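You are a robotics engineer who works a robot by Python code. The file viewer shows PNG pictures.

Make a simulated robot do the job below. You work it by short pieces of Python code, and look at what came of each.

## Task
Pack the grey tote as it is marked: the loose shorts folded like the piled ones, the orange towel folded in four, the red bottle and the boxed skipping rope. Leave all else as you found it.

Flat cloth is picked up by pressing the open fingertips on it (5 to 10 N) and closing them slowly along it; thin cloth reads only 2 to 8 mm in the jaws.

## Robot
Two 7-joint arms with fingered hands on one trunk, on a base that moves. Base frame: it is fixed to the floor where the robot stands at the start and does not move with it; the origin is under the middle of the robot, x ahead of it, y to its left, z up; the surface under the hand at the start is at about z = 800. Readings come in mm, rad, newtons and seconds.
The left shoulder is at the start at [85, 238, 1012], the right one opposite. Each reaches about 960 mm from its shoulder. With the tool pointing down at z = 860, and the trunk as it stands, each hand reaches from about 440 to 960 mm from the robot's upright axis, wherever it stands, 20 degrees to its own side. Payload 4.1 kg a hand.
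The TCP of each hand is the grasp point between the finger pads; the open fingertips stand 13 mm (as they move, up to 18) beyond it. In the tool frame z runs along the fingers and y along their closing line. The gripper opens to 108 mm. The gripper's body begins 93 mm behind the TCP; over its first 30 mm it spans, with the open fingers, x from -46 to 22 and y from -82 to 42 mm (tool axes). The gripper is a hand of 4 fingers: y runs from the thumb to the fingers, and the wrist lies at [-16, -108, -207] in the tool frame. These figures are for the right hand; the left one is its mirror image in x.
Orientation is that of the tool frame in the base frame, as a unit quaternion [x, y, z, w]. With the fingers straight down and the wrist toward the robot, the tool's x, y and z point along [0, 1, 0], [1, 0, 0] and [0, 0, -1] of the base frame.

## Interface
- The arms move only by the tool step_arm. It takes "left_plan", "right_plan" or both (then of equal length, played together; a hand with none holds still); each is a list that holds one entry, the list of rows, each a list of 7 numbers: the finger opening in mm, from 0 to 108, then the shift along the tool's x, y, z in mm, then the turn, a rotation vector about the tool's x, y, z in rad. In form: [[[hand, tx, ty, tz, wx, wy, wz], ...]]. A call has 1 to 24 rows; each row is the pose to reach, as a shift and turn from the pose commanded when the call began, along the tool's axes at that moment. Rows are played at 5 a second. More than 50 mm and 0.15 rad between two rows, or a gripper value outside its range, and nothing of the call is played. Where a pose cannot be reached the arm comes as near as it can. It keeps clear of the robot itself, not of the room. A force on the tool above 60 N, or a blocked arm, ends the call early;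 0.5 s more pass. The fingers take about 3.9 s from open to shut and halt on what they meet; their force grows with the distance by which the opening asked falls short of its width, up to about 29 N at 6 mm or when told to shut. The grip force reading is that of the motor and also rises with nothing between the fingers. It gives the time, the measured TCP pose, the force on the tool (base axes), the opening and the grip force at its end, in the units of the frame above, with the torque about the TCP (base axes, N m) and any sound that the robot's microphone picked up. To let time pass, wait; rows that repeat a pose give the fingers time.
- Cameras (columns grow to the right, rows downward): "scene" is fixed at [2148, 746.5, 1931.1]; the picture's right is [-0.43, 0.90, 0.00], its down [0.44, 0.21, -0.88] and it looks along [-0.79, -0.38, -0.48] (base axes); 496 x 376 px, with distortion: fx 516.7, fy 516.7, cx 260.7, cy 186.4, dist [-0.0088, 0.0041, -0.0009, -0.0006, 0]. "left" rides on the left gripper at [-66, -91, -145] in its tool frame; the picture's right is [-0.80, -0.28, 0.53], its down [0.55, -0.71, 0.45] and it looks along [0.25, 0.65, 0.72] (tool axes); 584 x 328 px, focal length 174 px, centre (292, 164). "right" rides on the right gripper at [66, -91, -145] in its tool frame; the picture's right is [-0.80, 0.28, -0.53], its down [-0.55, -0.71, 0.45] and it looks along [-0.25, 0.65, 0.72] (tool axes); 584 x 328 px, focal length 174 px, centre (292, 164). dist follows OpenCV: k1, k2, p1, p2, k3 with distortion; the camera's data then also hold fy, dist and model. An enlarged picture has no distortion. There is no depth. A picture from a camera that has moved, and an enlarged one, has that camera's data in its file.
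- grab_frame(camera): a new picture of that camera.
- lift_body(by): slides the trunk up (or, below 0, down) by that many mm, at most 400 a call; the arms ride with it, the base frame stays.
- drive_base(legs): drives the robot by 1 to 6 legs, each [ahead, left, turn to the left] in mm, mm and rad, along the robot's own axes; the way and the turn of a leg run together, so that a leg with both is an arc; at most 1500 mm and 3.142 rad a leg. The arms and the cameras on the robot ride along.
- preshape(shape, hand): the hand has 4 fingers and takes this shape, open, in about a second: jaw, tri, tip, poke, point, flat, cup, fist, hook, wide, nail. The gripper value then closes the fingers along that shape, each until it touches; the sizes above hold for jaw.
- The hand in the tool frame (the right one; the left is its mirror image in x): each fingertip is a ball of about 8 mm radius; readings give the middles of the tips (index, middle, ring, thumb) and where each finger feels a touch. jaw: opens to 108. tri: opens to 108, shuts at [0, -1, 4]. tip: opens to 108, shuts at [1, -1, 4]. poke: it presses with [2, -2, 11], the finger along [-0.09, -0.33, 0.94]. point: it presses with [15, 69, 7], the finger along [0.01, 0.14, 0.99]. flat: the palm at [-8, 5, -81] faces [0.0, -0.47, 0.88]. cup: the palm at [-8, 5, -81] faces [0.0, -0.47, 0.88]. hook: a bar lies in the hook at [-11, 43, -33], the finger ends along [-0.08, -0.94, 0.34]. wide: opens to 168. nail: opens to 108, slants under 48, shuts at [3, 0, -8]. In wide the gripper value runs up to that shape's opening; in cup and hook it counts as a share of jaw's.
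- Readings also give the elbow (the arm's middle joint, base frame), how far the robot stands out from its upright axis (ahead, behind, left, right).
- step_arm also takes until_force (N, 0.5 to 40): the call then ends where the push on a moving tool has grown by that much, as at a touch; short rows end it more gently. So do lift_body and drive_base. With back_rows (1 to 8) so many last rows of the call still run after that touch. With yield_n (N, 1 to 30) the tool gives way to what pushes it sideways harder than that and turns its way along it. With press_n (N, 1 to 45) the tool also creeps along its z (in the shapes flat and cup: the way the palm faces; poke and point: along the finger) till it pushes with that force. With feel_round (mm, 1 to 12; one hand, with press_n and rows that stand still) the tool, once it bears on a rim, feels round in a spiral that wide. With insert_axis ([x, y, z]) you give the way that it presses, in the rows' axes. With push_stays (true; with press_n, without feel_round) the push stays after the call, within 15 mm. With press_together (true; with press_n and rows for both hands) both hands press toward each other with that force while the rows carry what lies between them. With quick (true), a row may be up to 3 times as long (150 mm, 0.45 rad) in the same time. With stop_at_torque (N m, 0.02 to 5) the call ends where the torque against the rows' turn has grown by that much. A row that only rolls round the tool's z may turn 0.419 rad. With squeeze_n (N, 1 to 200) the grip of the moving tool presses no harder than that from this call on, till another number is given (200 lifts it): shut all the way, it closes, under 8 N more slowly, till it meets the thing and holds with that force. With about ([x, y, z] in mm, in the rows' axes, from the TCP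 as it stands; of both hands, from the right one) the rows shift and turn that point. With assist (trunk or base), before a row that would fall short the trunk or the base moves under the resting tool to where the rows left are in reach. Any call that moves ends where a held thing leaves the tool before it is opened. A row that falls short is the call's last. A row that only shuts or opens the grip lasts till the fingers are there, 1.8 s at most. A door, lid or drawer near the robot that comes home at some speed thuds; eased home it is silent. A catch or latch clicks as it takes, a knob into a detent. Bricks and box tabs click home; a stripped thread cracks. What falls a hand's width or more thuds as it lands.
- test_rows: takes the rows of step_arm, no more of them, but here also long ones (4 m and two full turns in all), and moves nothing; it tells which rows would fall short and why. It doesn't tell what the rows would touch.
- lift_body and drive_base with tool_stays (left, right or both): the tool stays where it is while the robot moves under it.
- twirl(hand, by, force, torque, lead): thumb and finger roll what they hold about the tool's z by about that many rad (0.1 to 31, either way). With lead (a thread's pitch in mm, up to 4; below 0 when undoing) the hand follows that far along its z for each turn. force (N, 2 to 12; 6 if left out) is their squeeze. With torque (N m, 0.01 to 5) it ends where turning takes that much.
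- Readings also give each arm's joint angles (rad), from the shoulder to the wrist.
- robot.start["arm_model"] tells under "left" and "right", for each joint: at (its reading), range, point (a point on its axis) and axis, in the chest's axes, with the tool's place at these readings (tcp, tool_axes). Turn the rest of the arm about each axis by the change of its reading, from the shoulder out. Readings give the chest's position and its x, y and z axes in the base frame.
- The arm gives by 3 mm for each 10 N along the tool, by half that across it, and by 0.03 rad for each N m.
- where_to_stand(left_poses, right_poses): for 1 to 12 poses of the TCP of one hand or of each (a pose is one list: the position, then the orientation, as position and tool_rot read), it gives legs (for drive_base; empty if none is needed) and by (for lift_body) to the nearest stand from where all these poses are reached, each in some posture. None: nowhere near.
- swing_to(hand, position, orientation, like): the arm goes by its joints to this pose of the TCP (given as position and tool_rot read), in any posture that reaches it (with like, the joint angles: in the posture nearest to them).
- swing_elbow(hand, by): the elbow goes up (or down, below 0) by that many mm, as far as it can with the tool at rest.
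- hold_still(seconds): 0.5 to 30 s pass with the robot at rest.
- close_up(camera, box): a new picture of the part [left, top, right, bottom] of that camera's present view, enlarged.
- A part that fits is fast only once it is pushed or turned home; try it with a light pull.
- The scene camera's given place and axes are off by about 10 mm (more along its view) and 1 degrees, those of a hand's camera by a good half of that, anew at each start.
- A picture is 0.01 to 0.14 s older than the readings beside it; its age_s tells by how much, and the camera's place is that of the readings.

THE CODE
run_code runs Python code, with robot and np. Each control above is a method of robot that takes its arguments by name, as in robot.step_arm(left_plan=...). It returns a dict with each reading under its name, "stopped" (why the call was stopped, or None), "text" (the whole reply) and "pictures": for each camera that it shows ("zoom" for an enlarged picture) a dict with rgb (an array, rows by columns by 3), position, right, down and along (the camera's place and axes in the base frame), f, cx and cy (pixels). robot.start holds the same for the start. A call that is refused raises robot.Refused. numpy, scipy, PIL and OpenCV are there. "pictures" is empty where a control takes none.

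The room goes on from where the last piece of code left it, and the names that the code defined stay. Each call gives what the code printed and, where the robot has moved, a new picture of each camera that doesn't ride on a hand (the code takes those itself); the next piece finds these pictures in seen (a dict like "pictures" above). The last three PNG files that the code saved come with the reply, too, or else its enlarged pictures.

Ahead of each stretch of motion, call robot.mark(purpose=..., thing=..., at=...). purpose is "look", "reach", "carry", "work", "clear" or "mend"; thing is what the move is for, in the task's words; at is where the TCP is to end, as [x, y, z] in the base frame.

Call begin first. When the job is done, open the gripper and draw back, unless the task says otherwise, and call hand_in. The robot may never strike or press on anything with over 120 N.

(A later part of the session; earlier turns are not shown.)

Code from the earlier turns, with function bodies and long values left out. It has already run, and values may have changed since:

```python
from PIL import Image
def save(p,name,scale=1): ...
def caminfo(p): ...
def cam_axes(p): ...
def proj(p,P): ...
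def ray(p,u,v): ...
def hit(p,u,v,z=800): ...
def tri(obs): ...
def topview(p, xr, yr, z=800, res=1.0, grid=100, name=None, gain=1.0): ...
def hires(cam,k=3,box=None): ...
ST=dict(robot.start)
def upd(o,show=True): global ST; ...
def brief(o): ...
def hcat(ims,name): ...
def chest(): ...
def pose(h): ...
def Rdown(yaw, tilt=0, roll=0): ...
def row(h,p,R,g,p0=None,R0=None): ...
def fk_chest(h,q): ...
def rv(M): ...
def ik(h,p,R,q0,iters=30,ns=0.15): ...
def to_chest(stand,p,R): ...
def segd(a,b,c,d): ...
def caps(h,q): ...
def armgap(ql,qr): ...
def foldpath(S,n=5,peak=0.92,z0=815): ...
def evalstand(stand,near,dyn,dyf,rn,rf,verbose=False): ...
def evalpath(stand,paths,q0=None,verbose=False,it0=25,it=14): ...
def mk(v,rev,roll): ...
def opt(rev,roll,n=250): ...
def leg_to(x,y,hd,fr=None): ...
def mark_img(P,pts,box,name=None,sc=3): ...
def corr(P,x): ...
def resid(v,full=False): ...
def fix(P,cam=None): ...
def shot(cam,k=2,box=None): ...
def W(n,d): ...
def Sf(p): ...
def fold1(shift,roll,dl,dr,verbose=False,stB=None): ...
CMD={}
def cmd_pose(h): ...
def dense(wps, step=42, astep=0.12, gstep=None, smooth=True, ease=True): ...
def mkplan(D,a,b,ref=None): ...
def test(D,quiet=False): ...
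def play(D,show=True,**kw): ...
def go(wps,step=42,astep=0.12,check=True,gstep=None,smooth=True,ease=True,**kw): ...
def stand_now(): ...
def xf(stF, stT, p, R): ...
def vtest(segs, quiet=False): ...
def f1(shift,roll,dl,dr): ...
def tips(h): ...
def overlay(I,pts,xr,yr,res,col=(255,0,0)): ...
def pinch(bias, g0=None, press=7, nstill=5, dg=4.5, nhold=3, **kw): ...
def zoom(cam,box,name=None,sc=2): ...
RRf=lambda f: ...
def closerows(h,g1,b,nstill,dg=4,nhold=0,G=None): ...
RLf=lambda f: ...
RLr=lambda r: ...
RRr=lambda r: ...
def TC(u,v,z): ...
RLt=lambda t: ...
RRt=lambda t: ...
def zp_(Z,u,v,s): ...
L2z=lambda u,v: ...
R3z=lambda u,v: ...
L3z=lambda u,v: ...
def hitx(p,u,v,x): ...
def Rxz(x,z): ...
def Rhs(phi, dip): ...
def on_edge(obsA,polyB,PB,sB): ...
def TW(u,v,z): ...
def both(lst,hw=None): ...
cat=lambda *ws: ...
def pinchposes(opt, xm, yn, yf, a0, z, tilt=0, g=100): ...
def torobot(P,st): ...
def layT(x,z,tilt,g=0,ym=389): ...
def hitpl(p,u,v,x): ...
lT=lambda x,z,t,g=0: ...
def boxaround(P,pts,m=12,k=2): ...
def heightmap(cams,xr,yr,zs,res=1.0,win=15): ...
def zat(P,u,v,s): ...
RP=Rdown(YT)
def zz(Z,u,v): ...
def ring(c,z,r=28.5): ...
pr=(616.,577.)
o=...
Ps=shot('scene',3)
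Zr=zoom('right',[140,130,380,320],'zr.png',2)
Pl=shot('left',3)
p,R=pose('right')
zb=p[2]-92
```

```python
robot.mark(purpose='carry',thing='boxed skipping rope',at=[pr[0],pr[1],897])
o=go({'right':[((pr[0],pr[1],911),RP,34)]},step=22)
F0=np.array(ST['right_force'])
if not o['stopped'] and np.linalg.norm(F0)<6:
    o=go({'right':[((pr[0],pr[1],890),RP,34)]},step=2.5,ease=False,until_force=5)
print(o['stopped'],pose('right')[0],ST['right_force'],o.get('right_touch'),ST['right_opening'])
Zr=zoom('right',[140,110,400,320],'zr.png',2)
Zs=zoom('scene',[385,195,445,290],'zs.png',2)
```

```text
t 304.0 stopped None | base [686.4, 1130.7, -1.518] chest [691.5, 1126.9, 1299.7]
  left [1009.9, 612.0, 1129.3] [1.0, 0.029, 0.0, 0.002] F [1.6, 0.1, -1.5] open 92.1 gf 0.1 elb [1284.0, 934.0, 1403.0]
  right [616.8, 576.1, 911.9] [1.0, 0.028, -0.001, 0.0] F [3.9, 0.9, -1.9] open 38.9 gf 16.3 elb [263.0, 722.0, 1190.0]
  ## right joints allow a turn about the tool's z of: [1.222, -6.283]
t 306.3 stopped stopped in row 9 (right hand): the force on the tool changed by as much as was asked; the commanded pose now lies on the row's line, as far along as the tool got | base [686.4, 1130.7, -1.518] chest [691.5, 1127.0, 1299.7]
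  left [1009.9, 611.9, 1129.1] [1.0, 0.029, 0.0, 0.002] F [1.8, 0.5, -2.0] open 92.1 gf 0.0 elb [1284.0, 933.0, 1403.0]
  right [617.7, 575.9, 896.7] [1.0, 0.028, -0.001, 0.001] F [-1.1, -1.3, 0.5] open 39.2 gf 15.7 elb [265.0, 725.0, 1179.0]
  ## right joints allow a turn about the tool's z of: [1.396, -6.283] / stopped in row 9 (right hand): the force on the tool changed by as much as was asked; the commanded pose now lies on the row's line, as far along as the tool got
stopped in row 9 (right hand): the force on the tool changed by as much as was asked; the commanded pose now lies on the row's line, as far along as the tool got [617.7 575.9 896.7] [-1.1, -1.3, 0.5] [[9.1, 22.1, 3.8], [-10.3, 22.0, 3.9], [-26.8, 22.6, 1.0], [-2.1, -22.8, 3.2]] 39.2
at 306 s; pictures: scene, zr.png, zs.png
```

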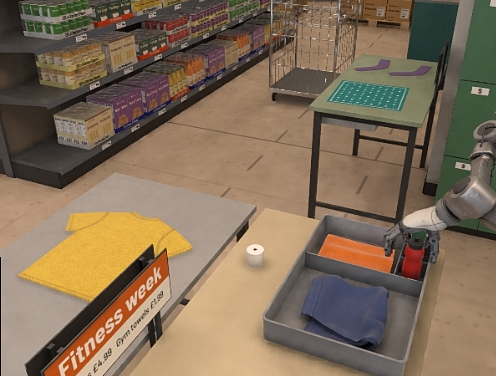

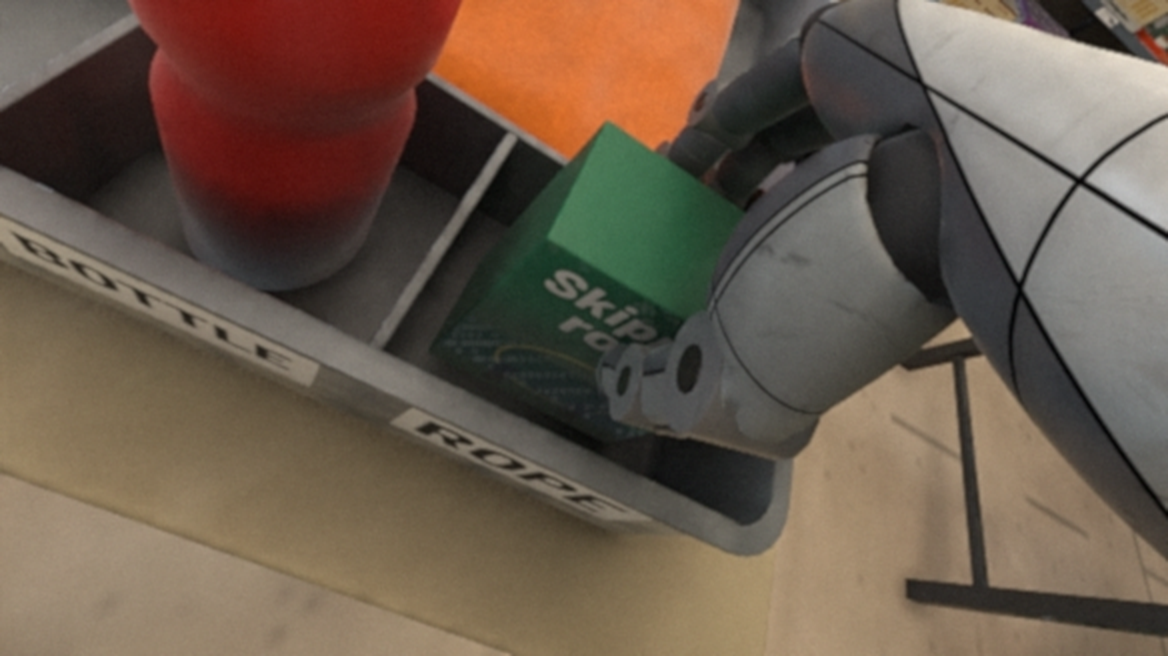

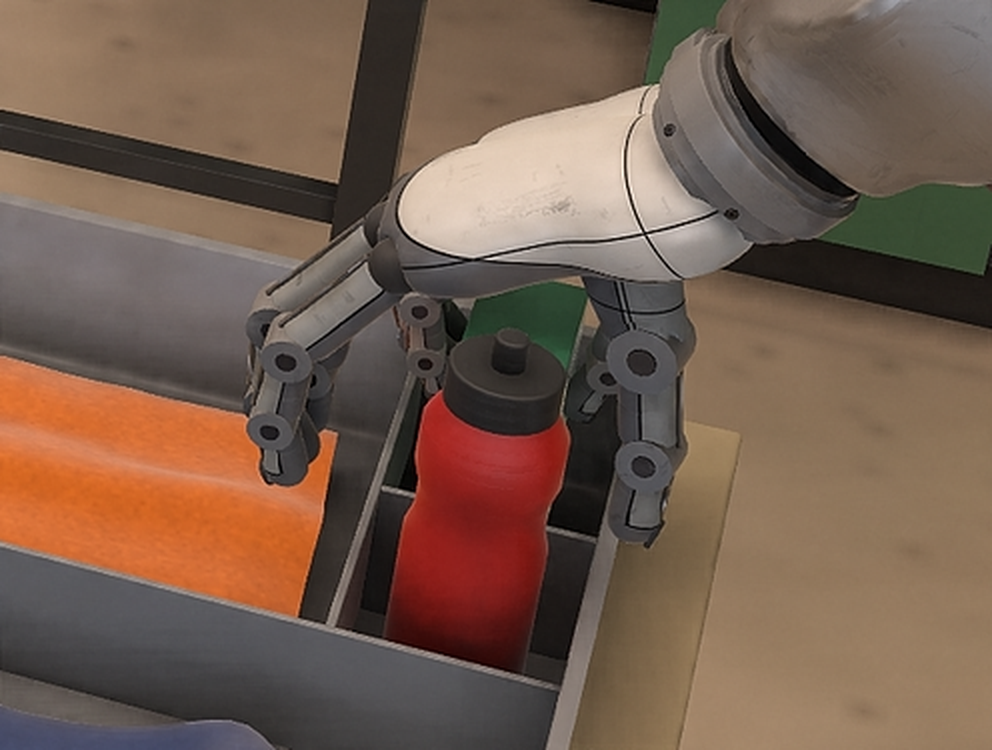

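```python
CMD.pop('right',None); p,R=pose('right')
robot.mark(purpose='clear',thing='boxed skipping rope',at=[540,590,1120])
o=go({'right':[(p-[0,0,0.3],RP,63),(p+[0,0,10],RP,72),(p+[0,0,70],RP,84),((540,590,1120),RP,92)]},step=[20,8,22,36],gstep=4.5,ease=True)
print(pose('right')[0],ST['right_force'],o.get('right_touch'),ST['right_opening'])
Ps=shot('scene',3); Image.fromarray(Ps['rgb']).save('s.png')
Pr=shot('right',3); Image.fromarray(Pr['rgb']).resize((1168,656)).save('r.png')
Pl=shot('left',3); Image.fromarray(Pl['rgb']).resize((1168,656)).save('l.png')
```

```text
t 311.9 stopped None | base [686.3, 1130.7, -1.518] chest [690.9, 1127.1, 1301.3]
  left [1009.5, 611.8, 1129.3] [1.0, 0.029, 0.0, 0.002] F [1.3, 0.9, -1.4] open 92.1 gf 0.1 elb [1284.0, 933.0, 1404.0]
  right [539.0, 589.0, 1119.1] [1.0, 0.03, 0.0, -0.002] F [-1.8, -0.3, 1.7] open 93.2 gf 0.1 elb [185.0, 764.0, 1268.0]
  ## right joints allow a turn about the tool's z of: [1.222, -4.538]
[ 539.   589.  1119.1] [-1.8, -0.3, 1.7] None 93.2
at 312 s; pictures: scene, s.png, r.png, l.png
```

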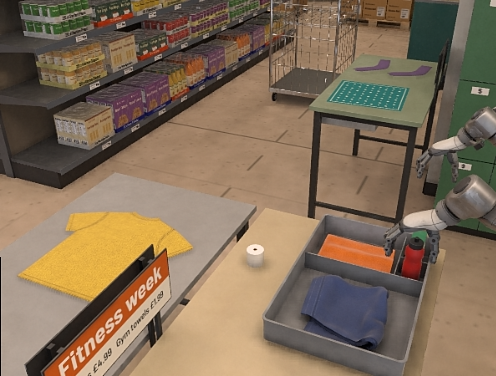

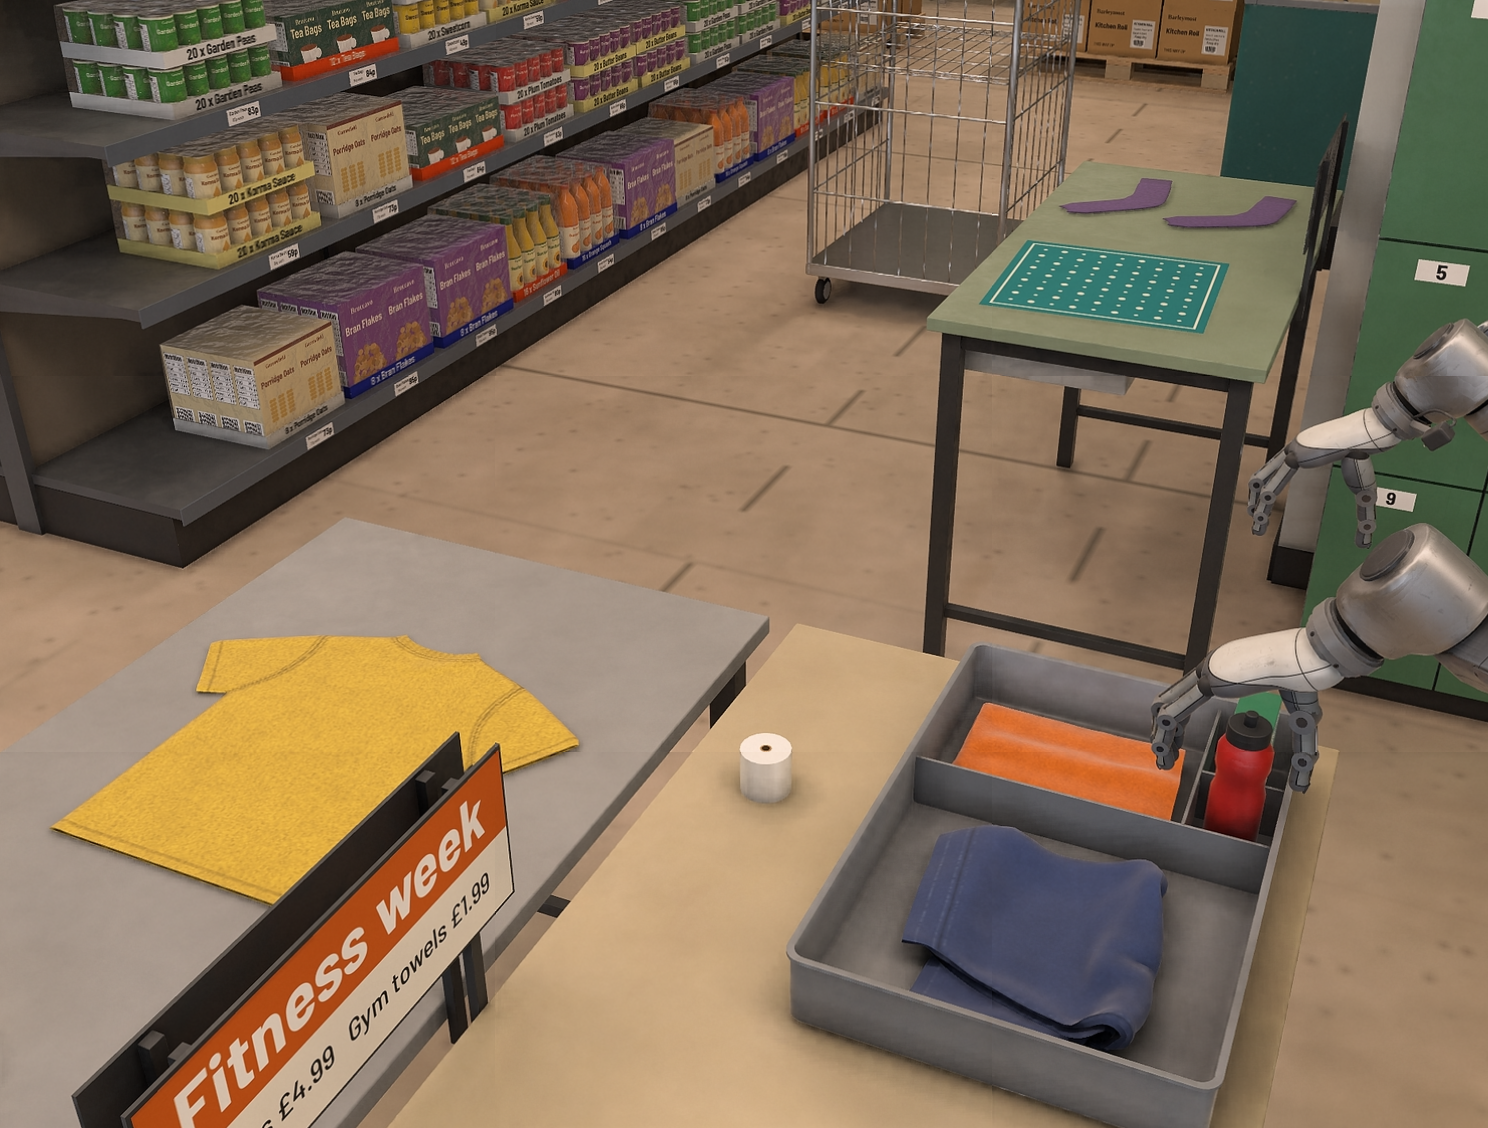

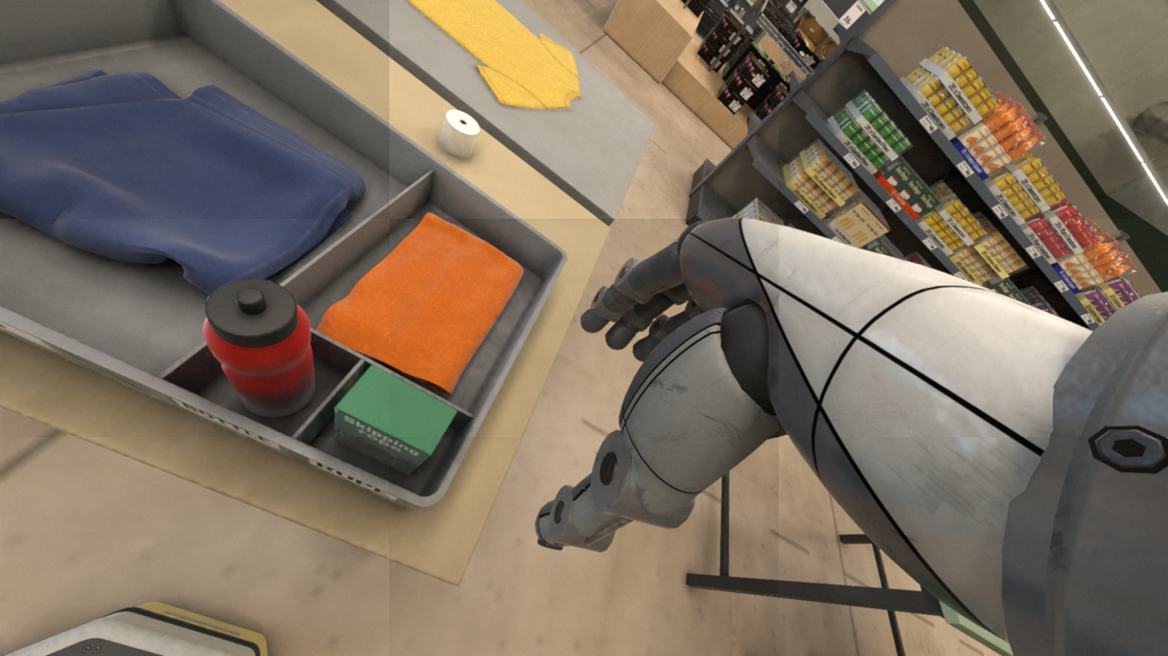

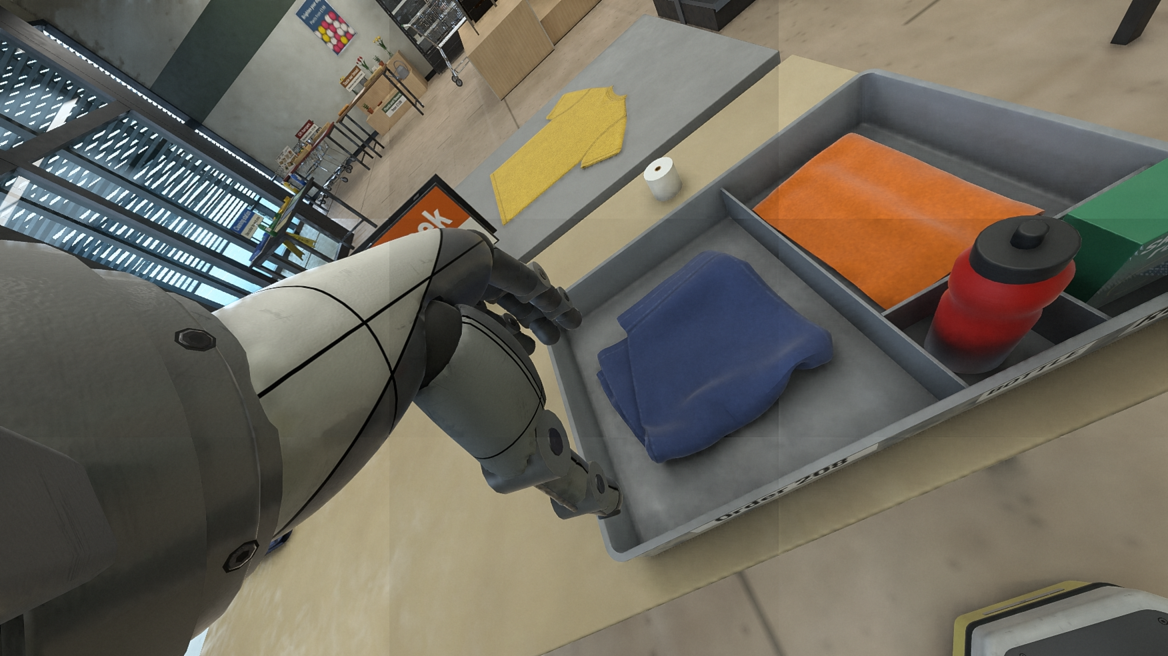

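```python
A=robot.start['pictures']['scene']['rgb']; B=robot.grab_frame(camera='scene')['pictures']['scene']['rgb']
Dm=np.clip(np.abs(A.astype(int)-B.astype(int))*3,0,255).astype(np.uint8)
Image.fromarray(np.hstack([A,B,Dm])).save('cmp.png')
topview(Pr,(500,1250),(150,700),z=825,res=0.8,name='top_r.png')
topview(Pl,(500,1250),(150,700),z=825,res=0.8,name='top_l.png')
```

```text
at 312 s; pictures: cmp.png, top_r.png, top_l.png
```

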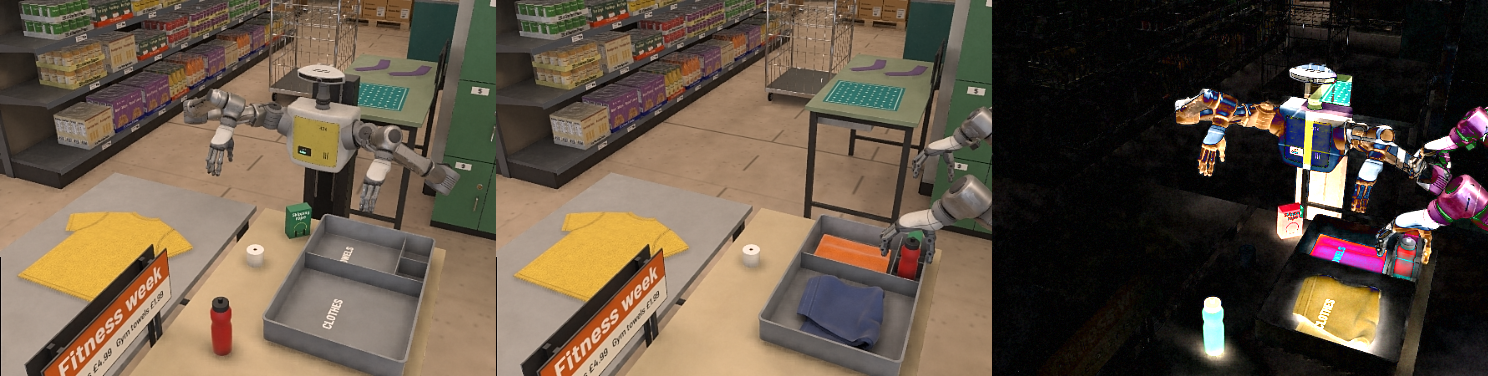

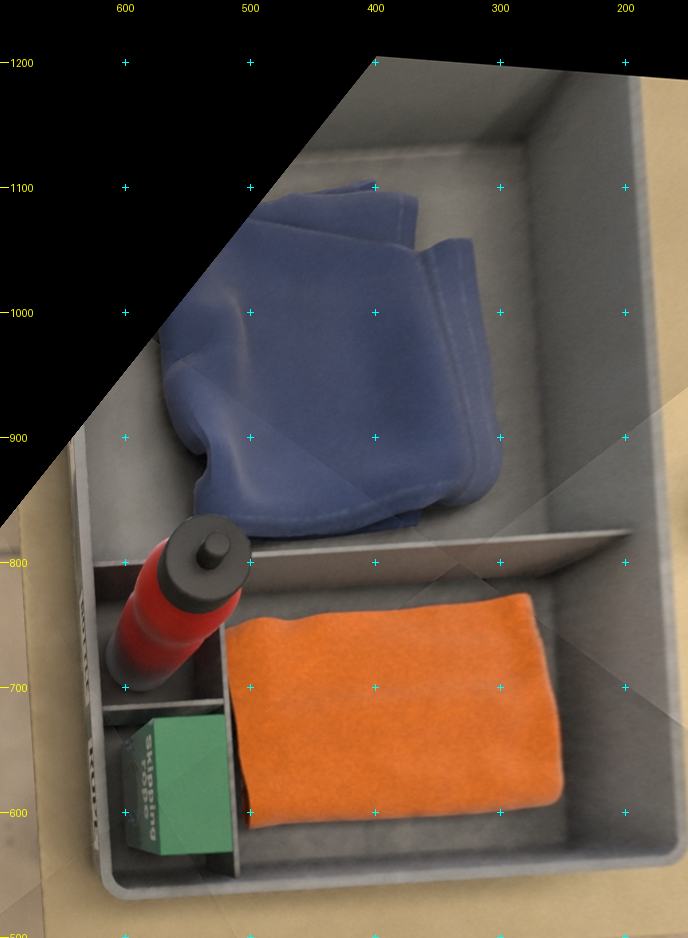

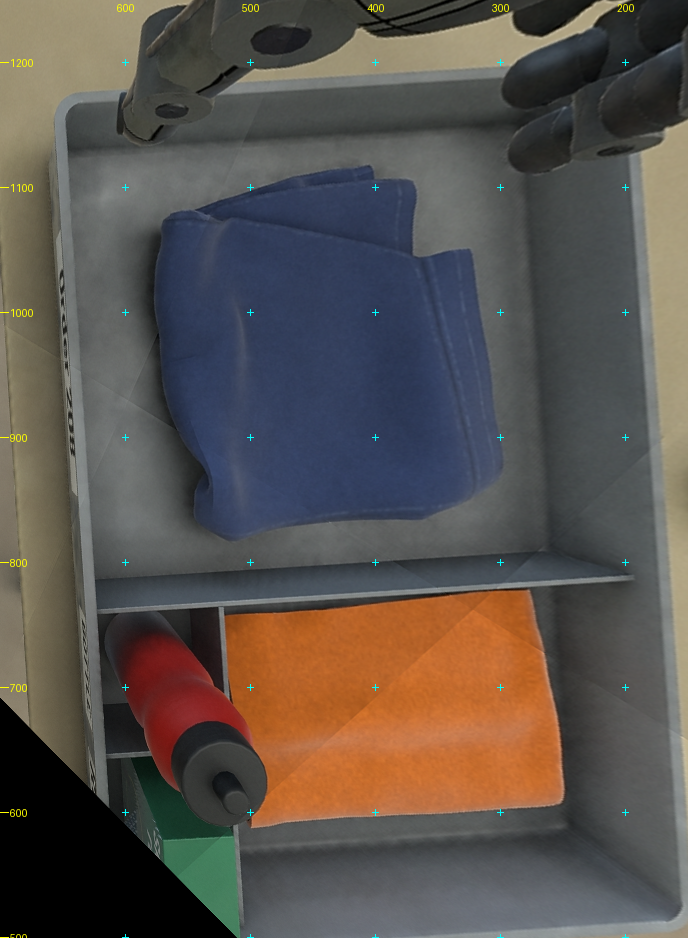

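Request:
hand_in()

```text
Handed in.
```

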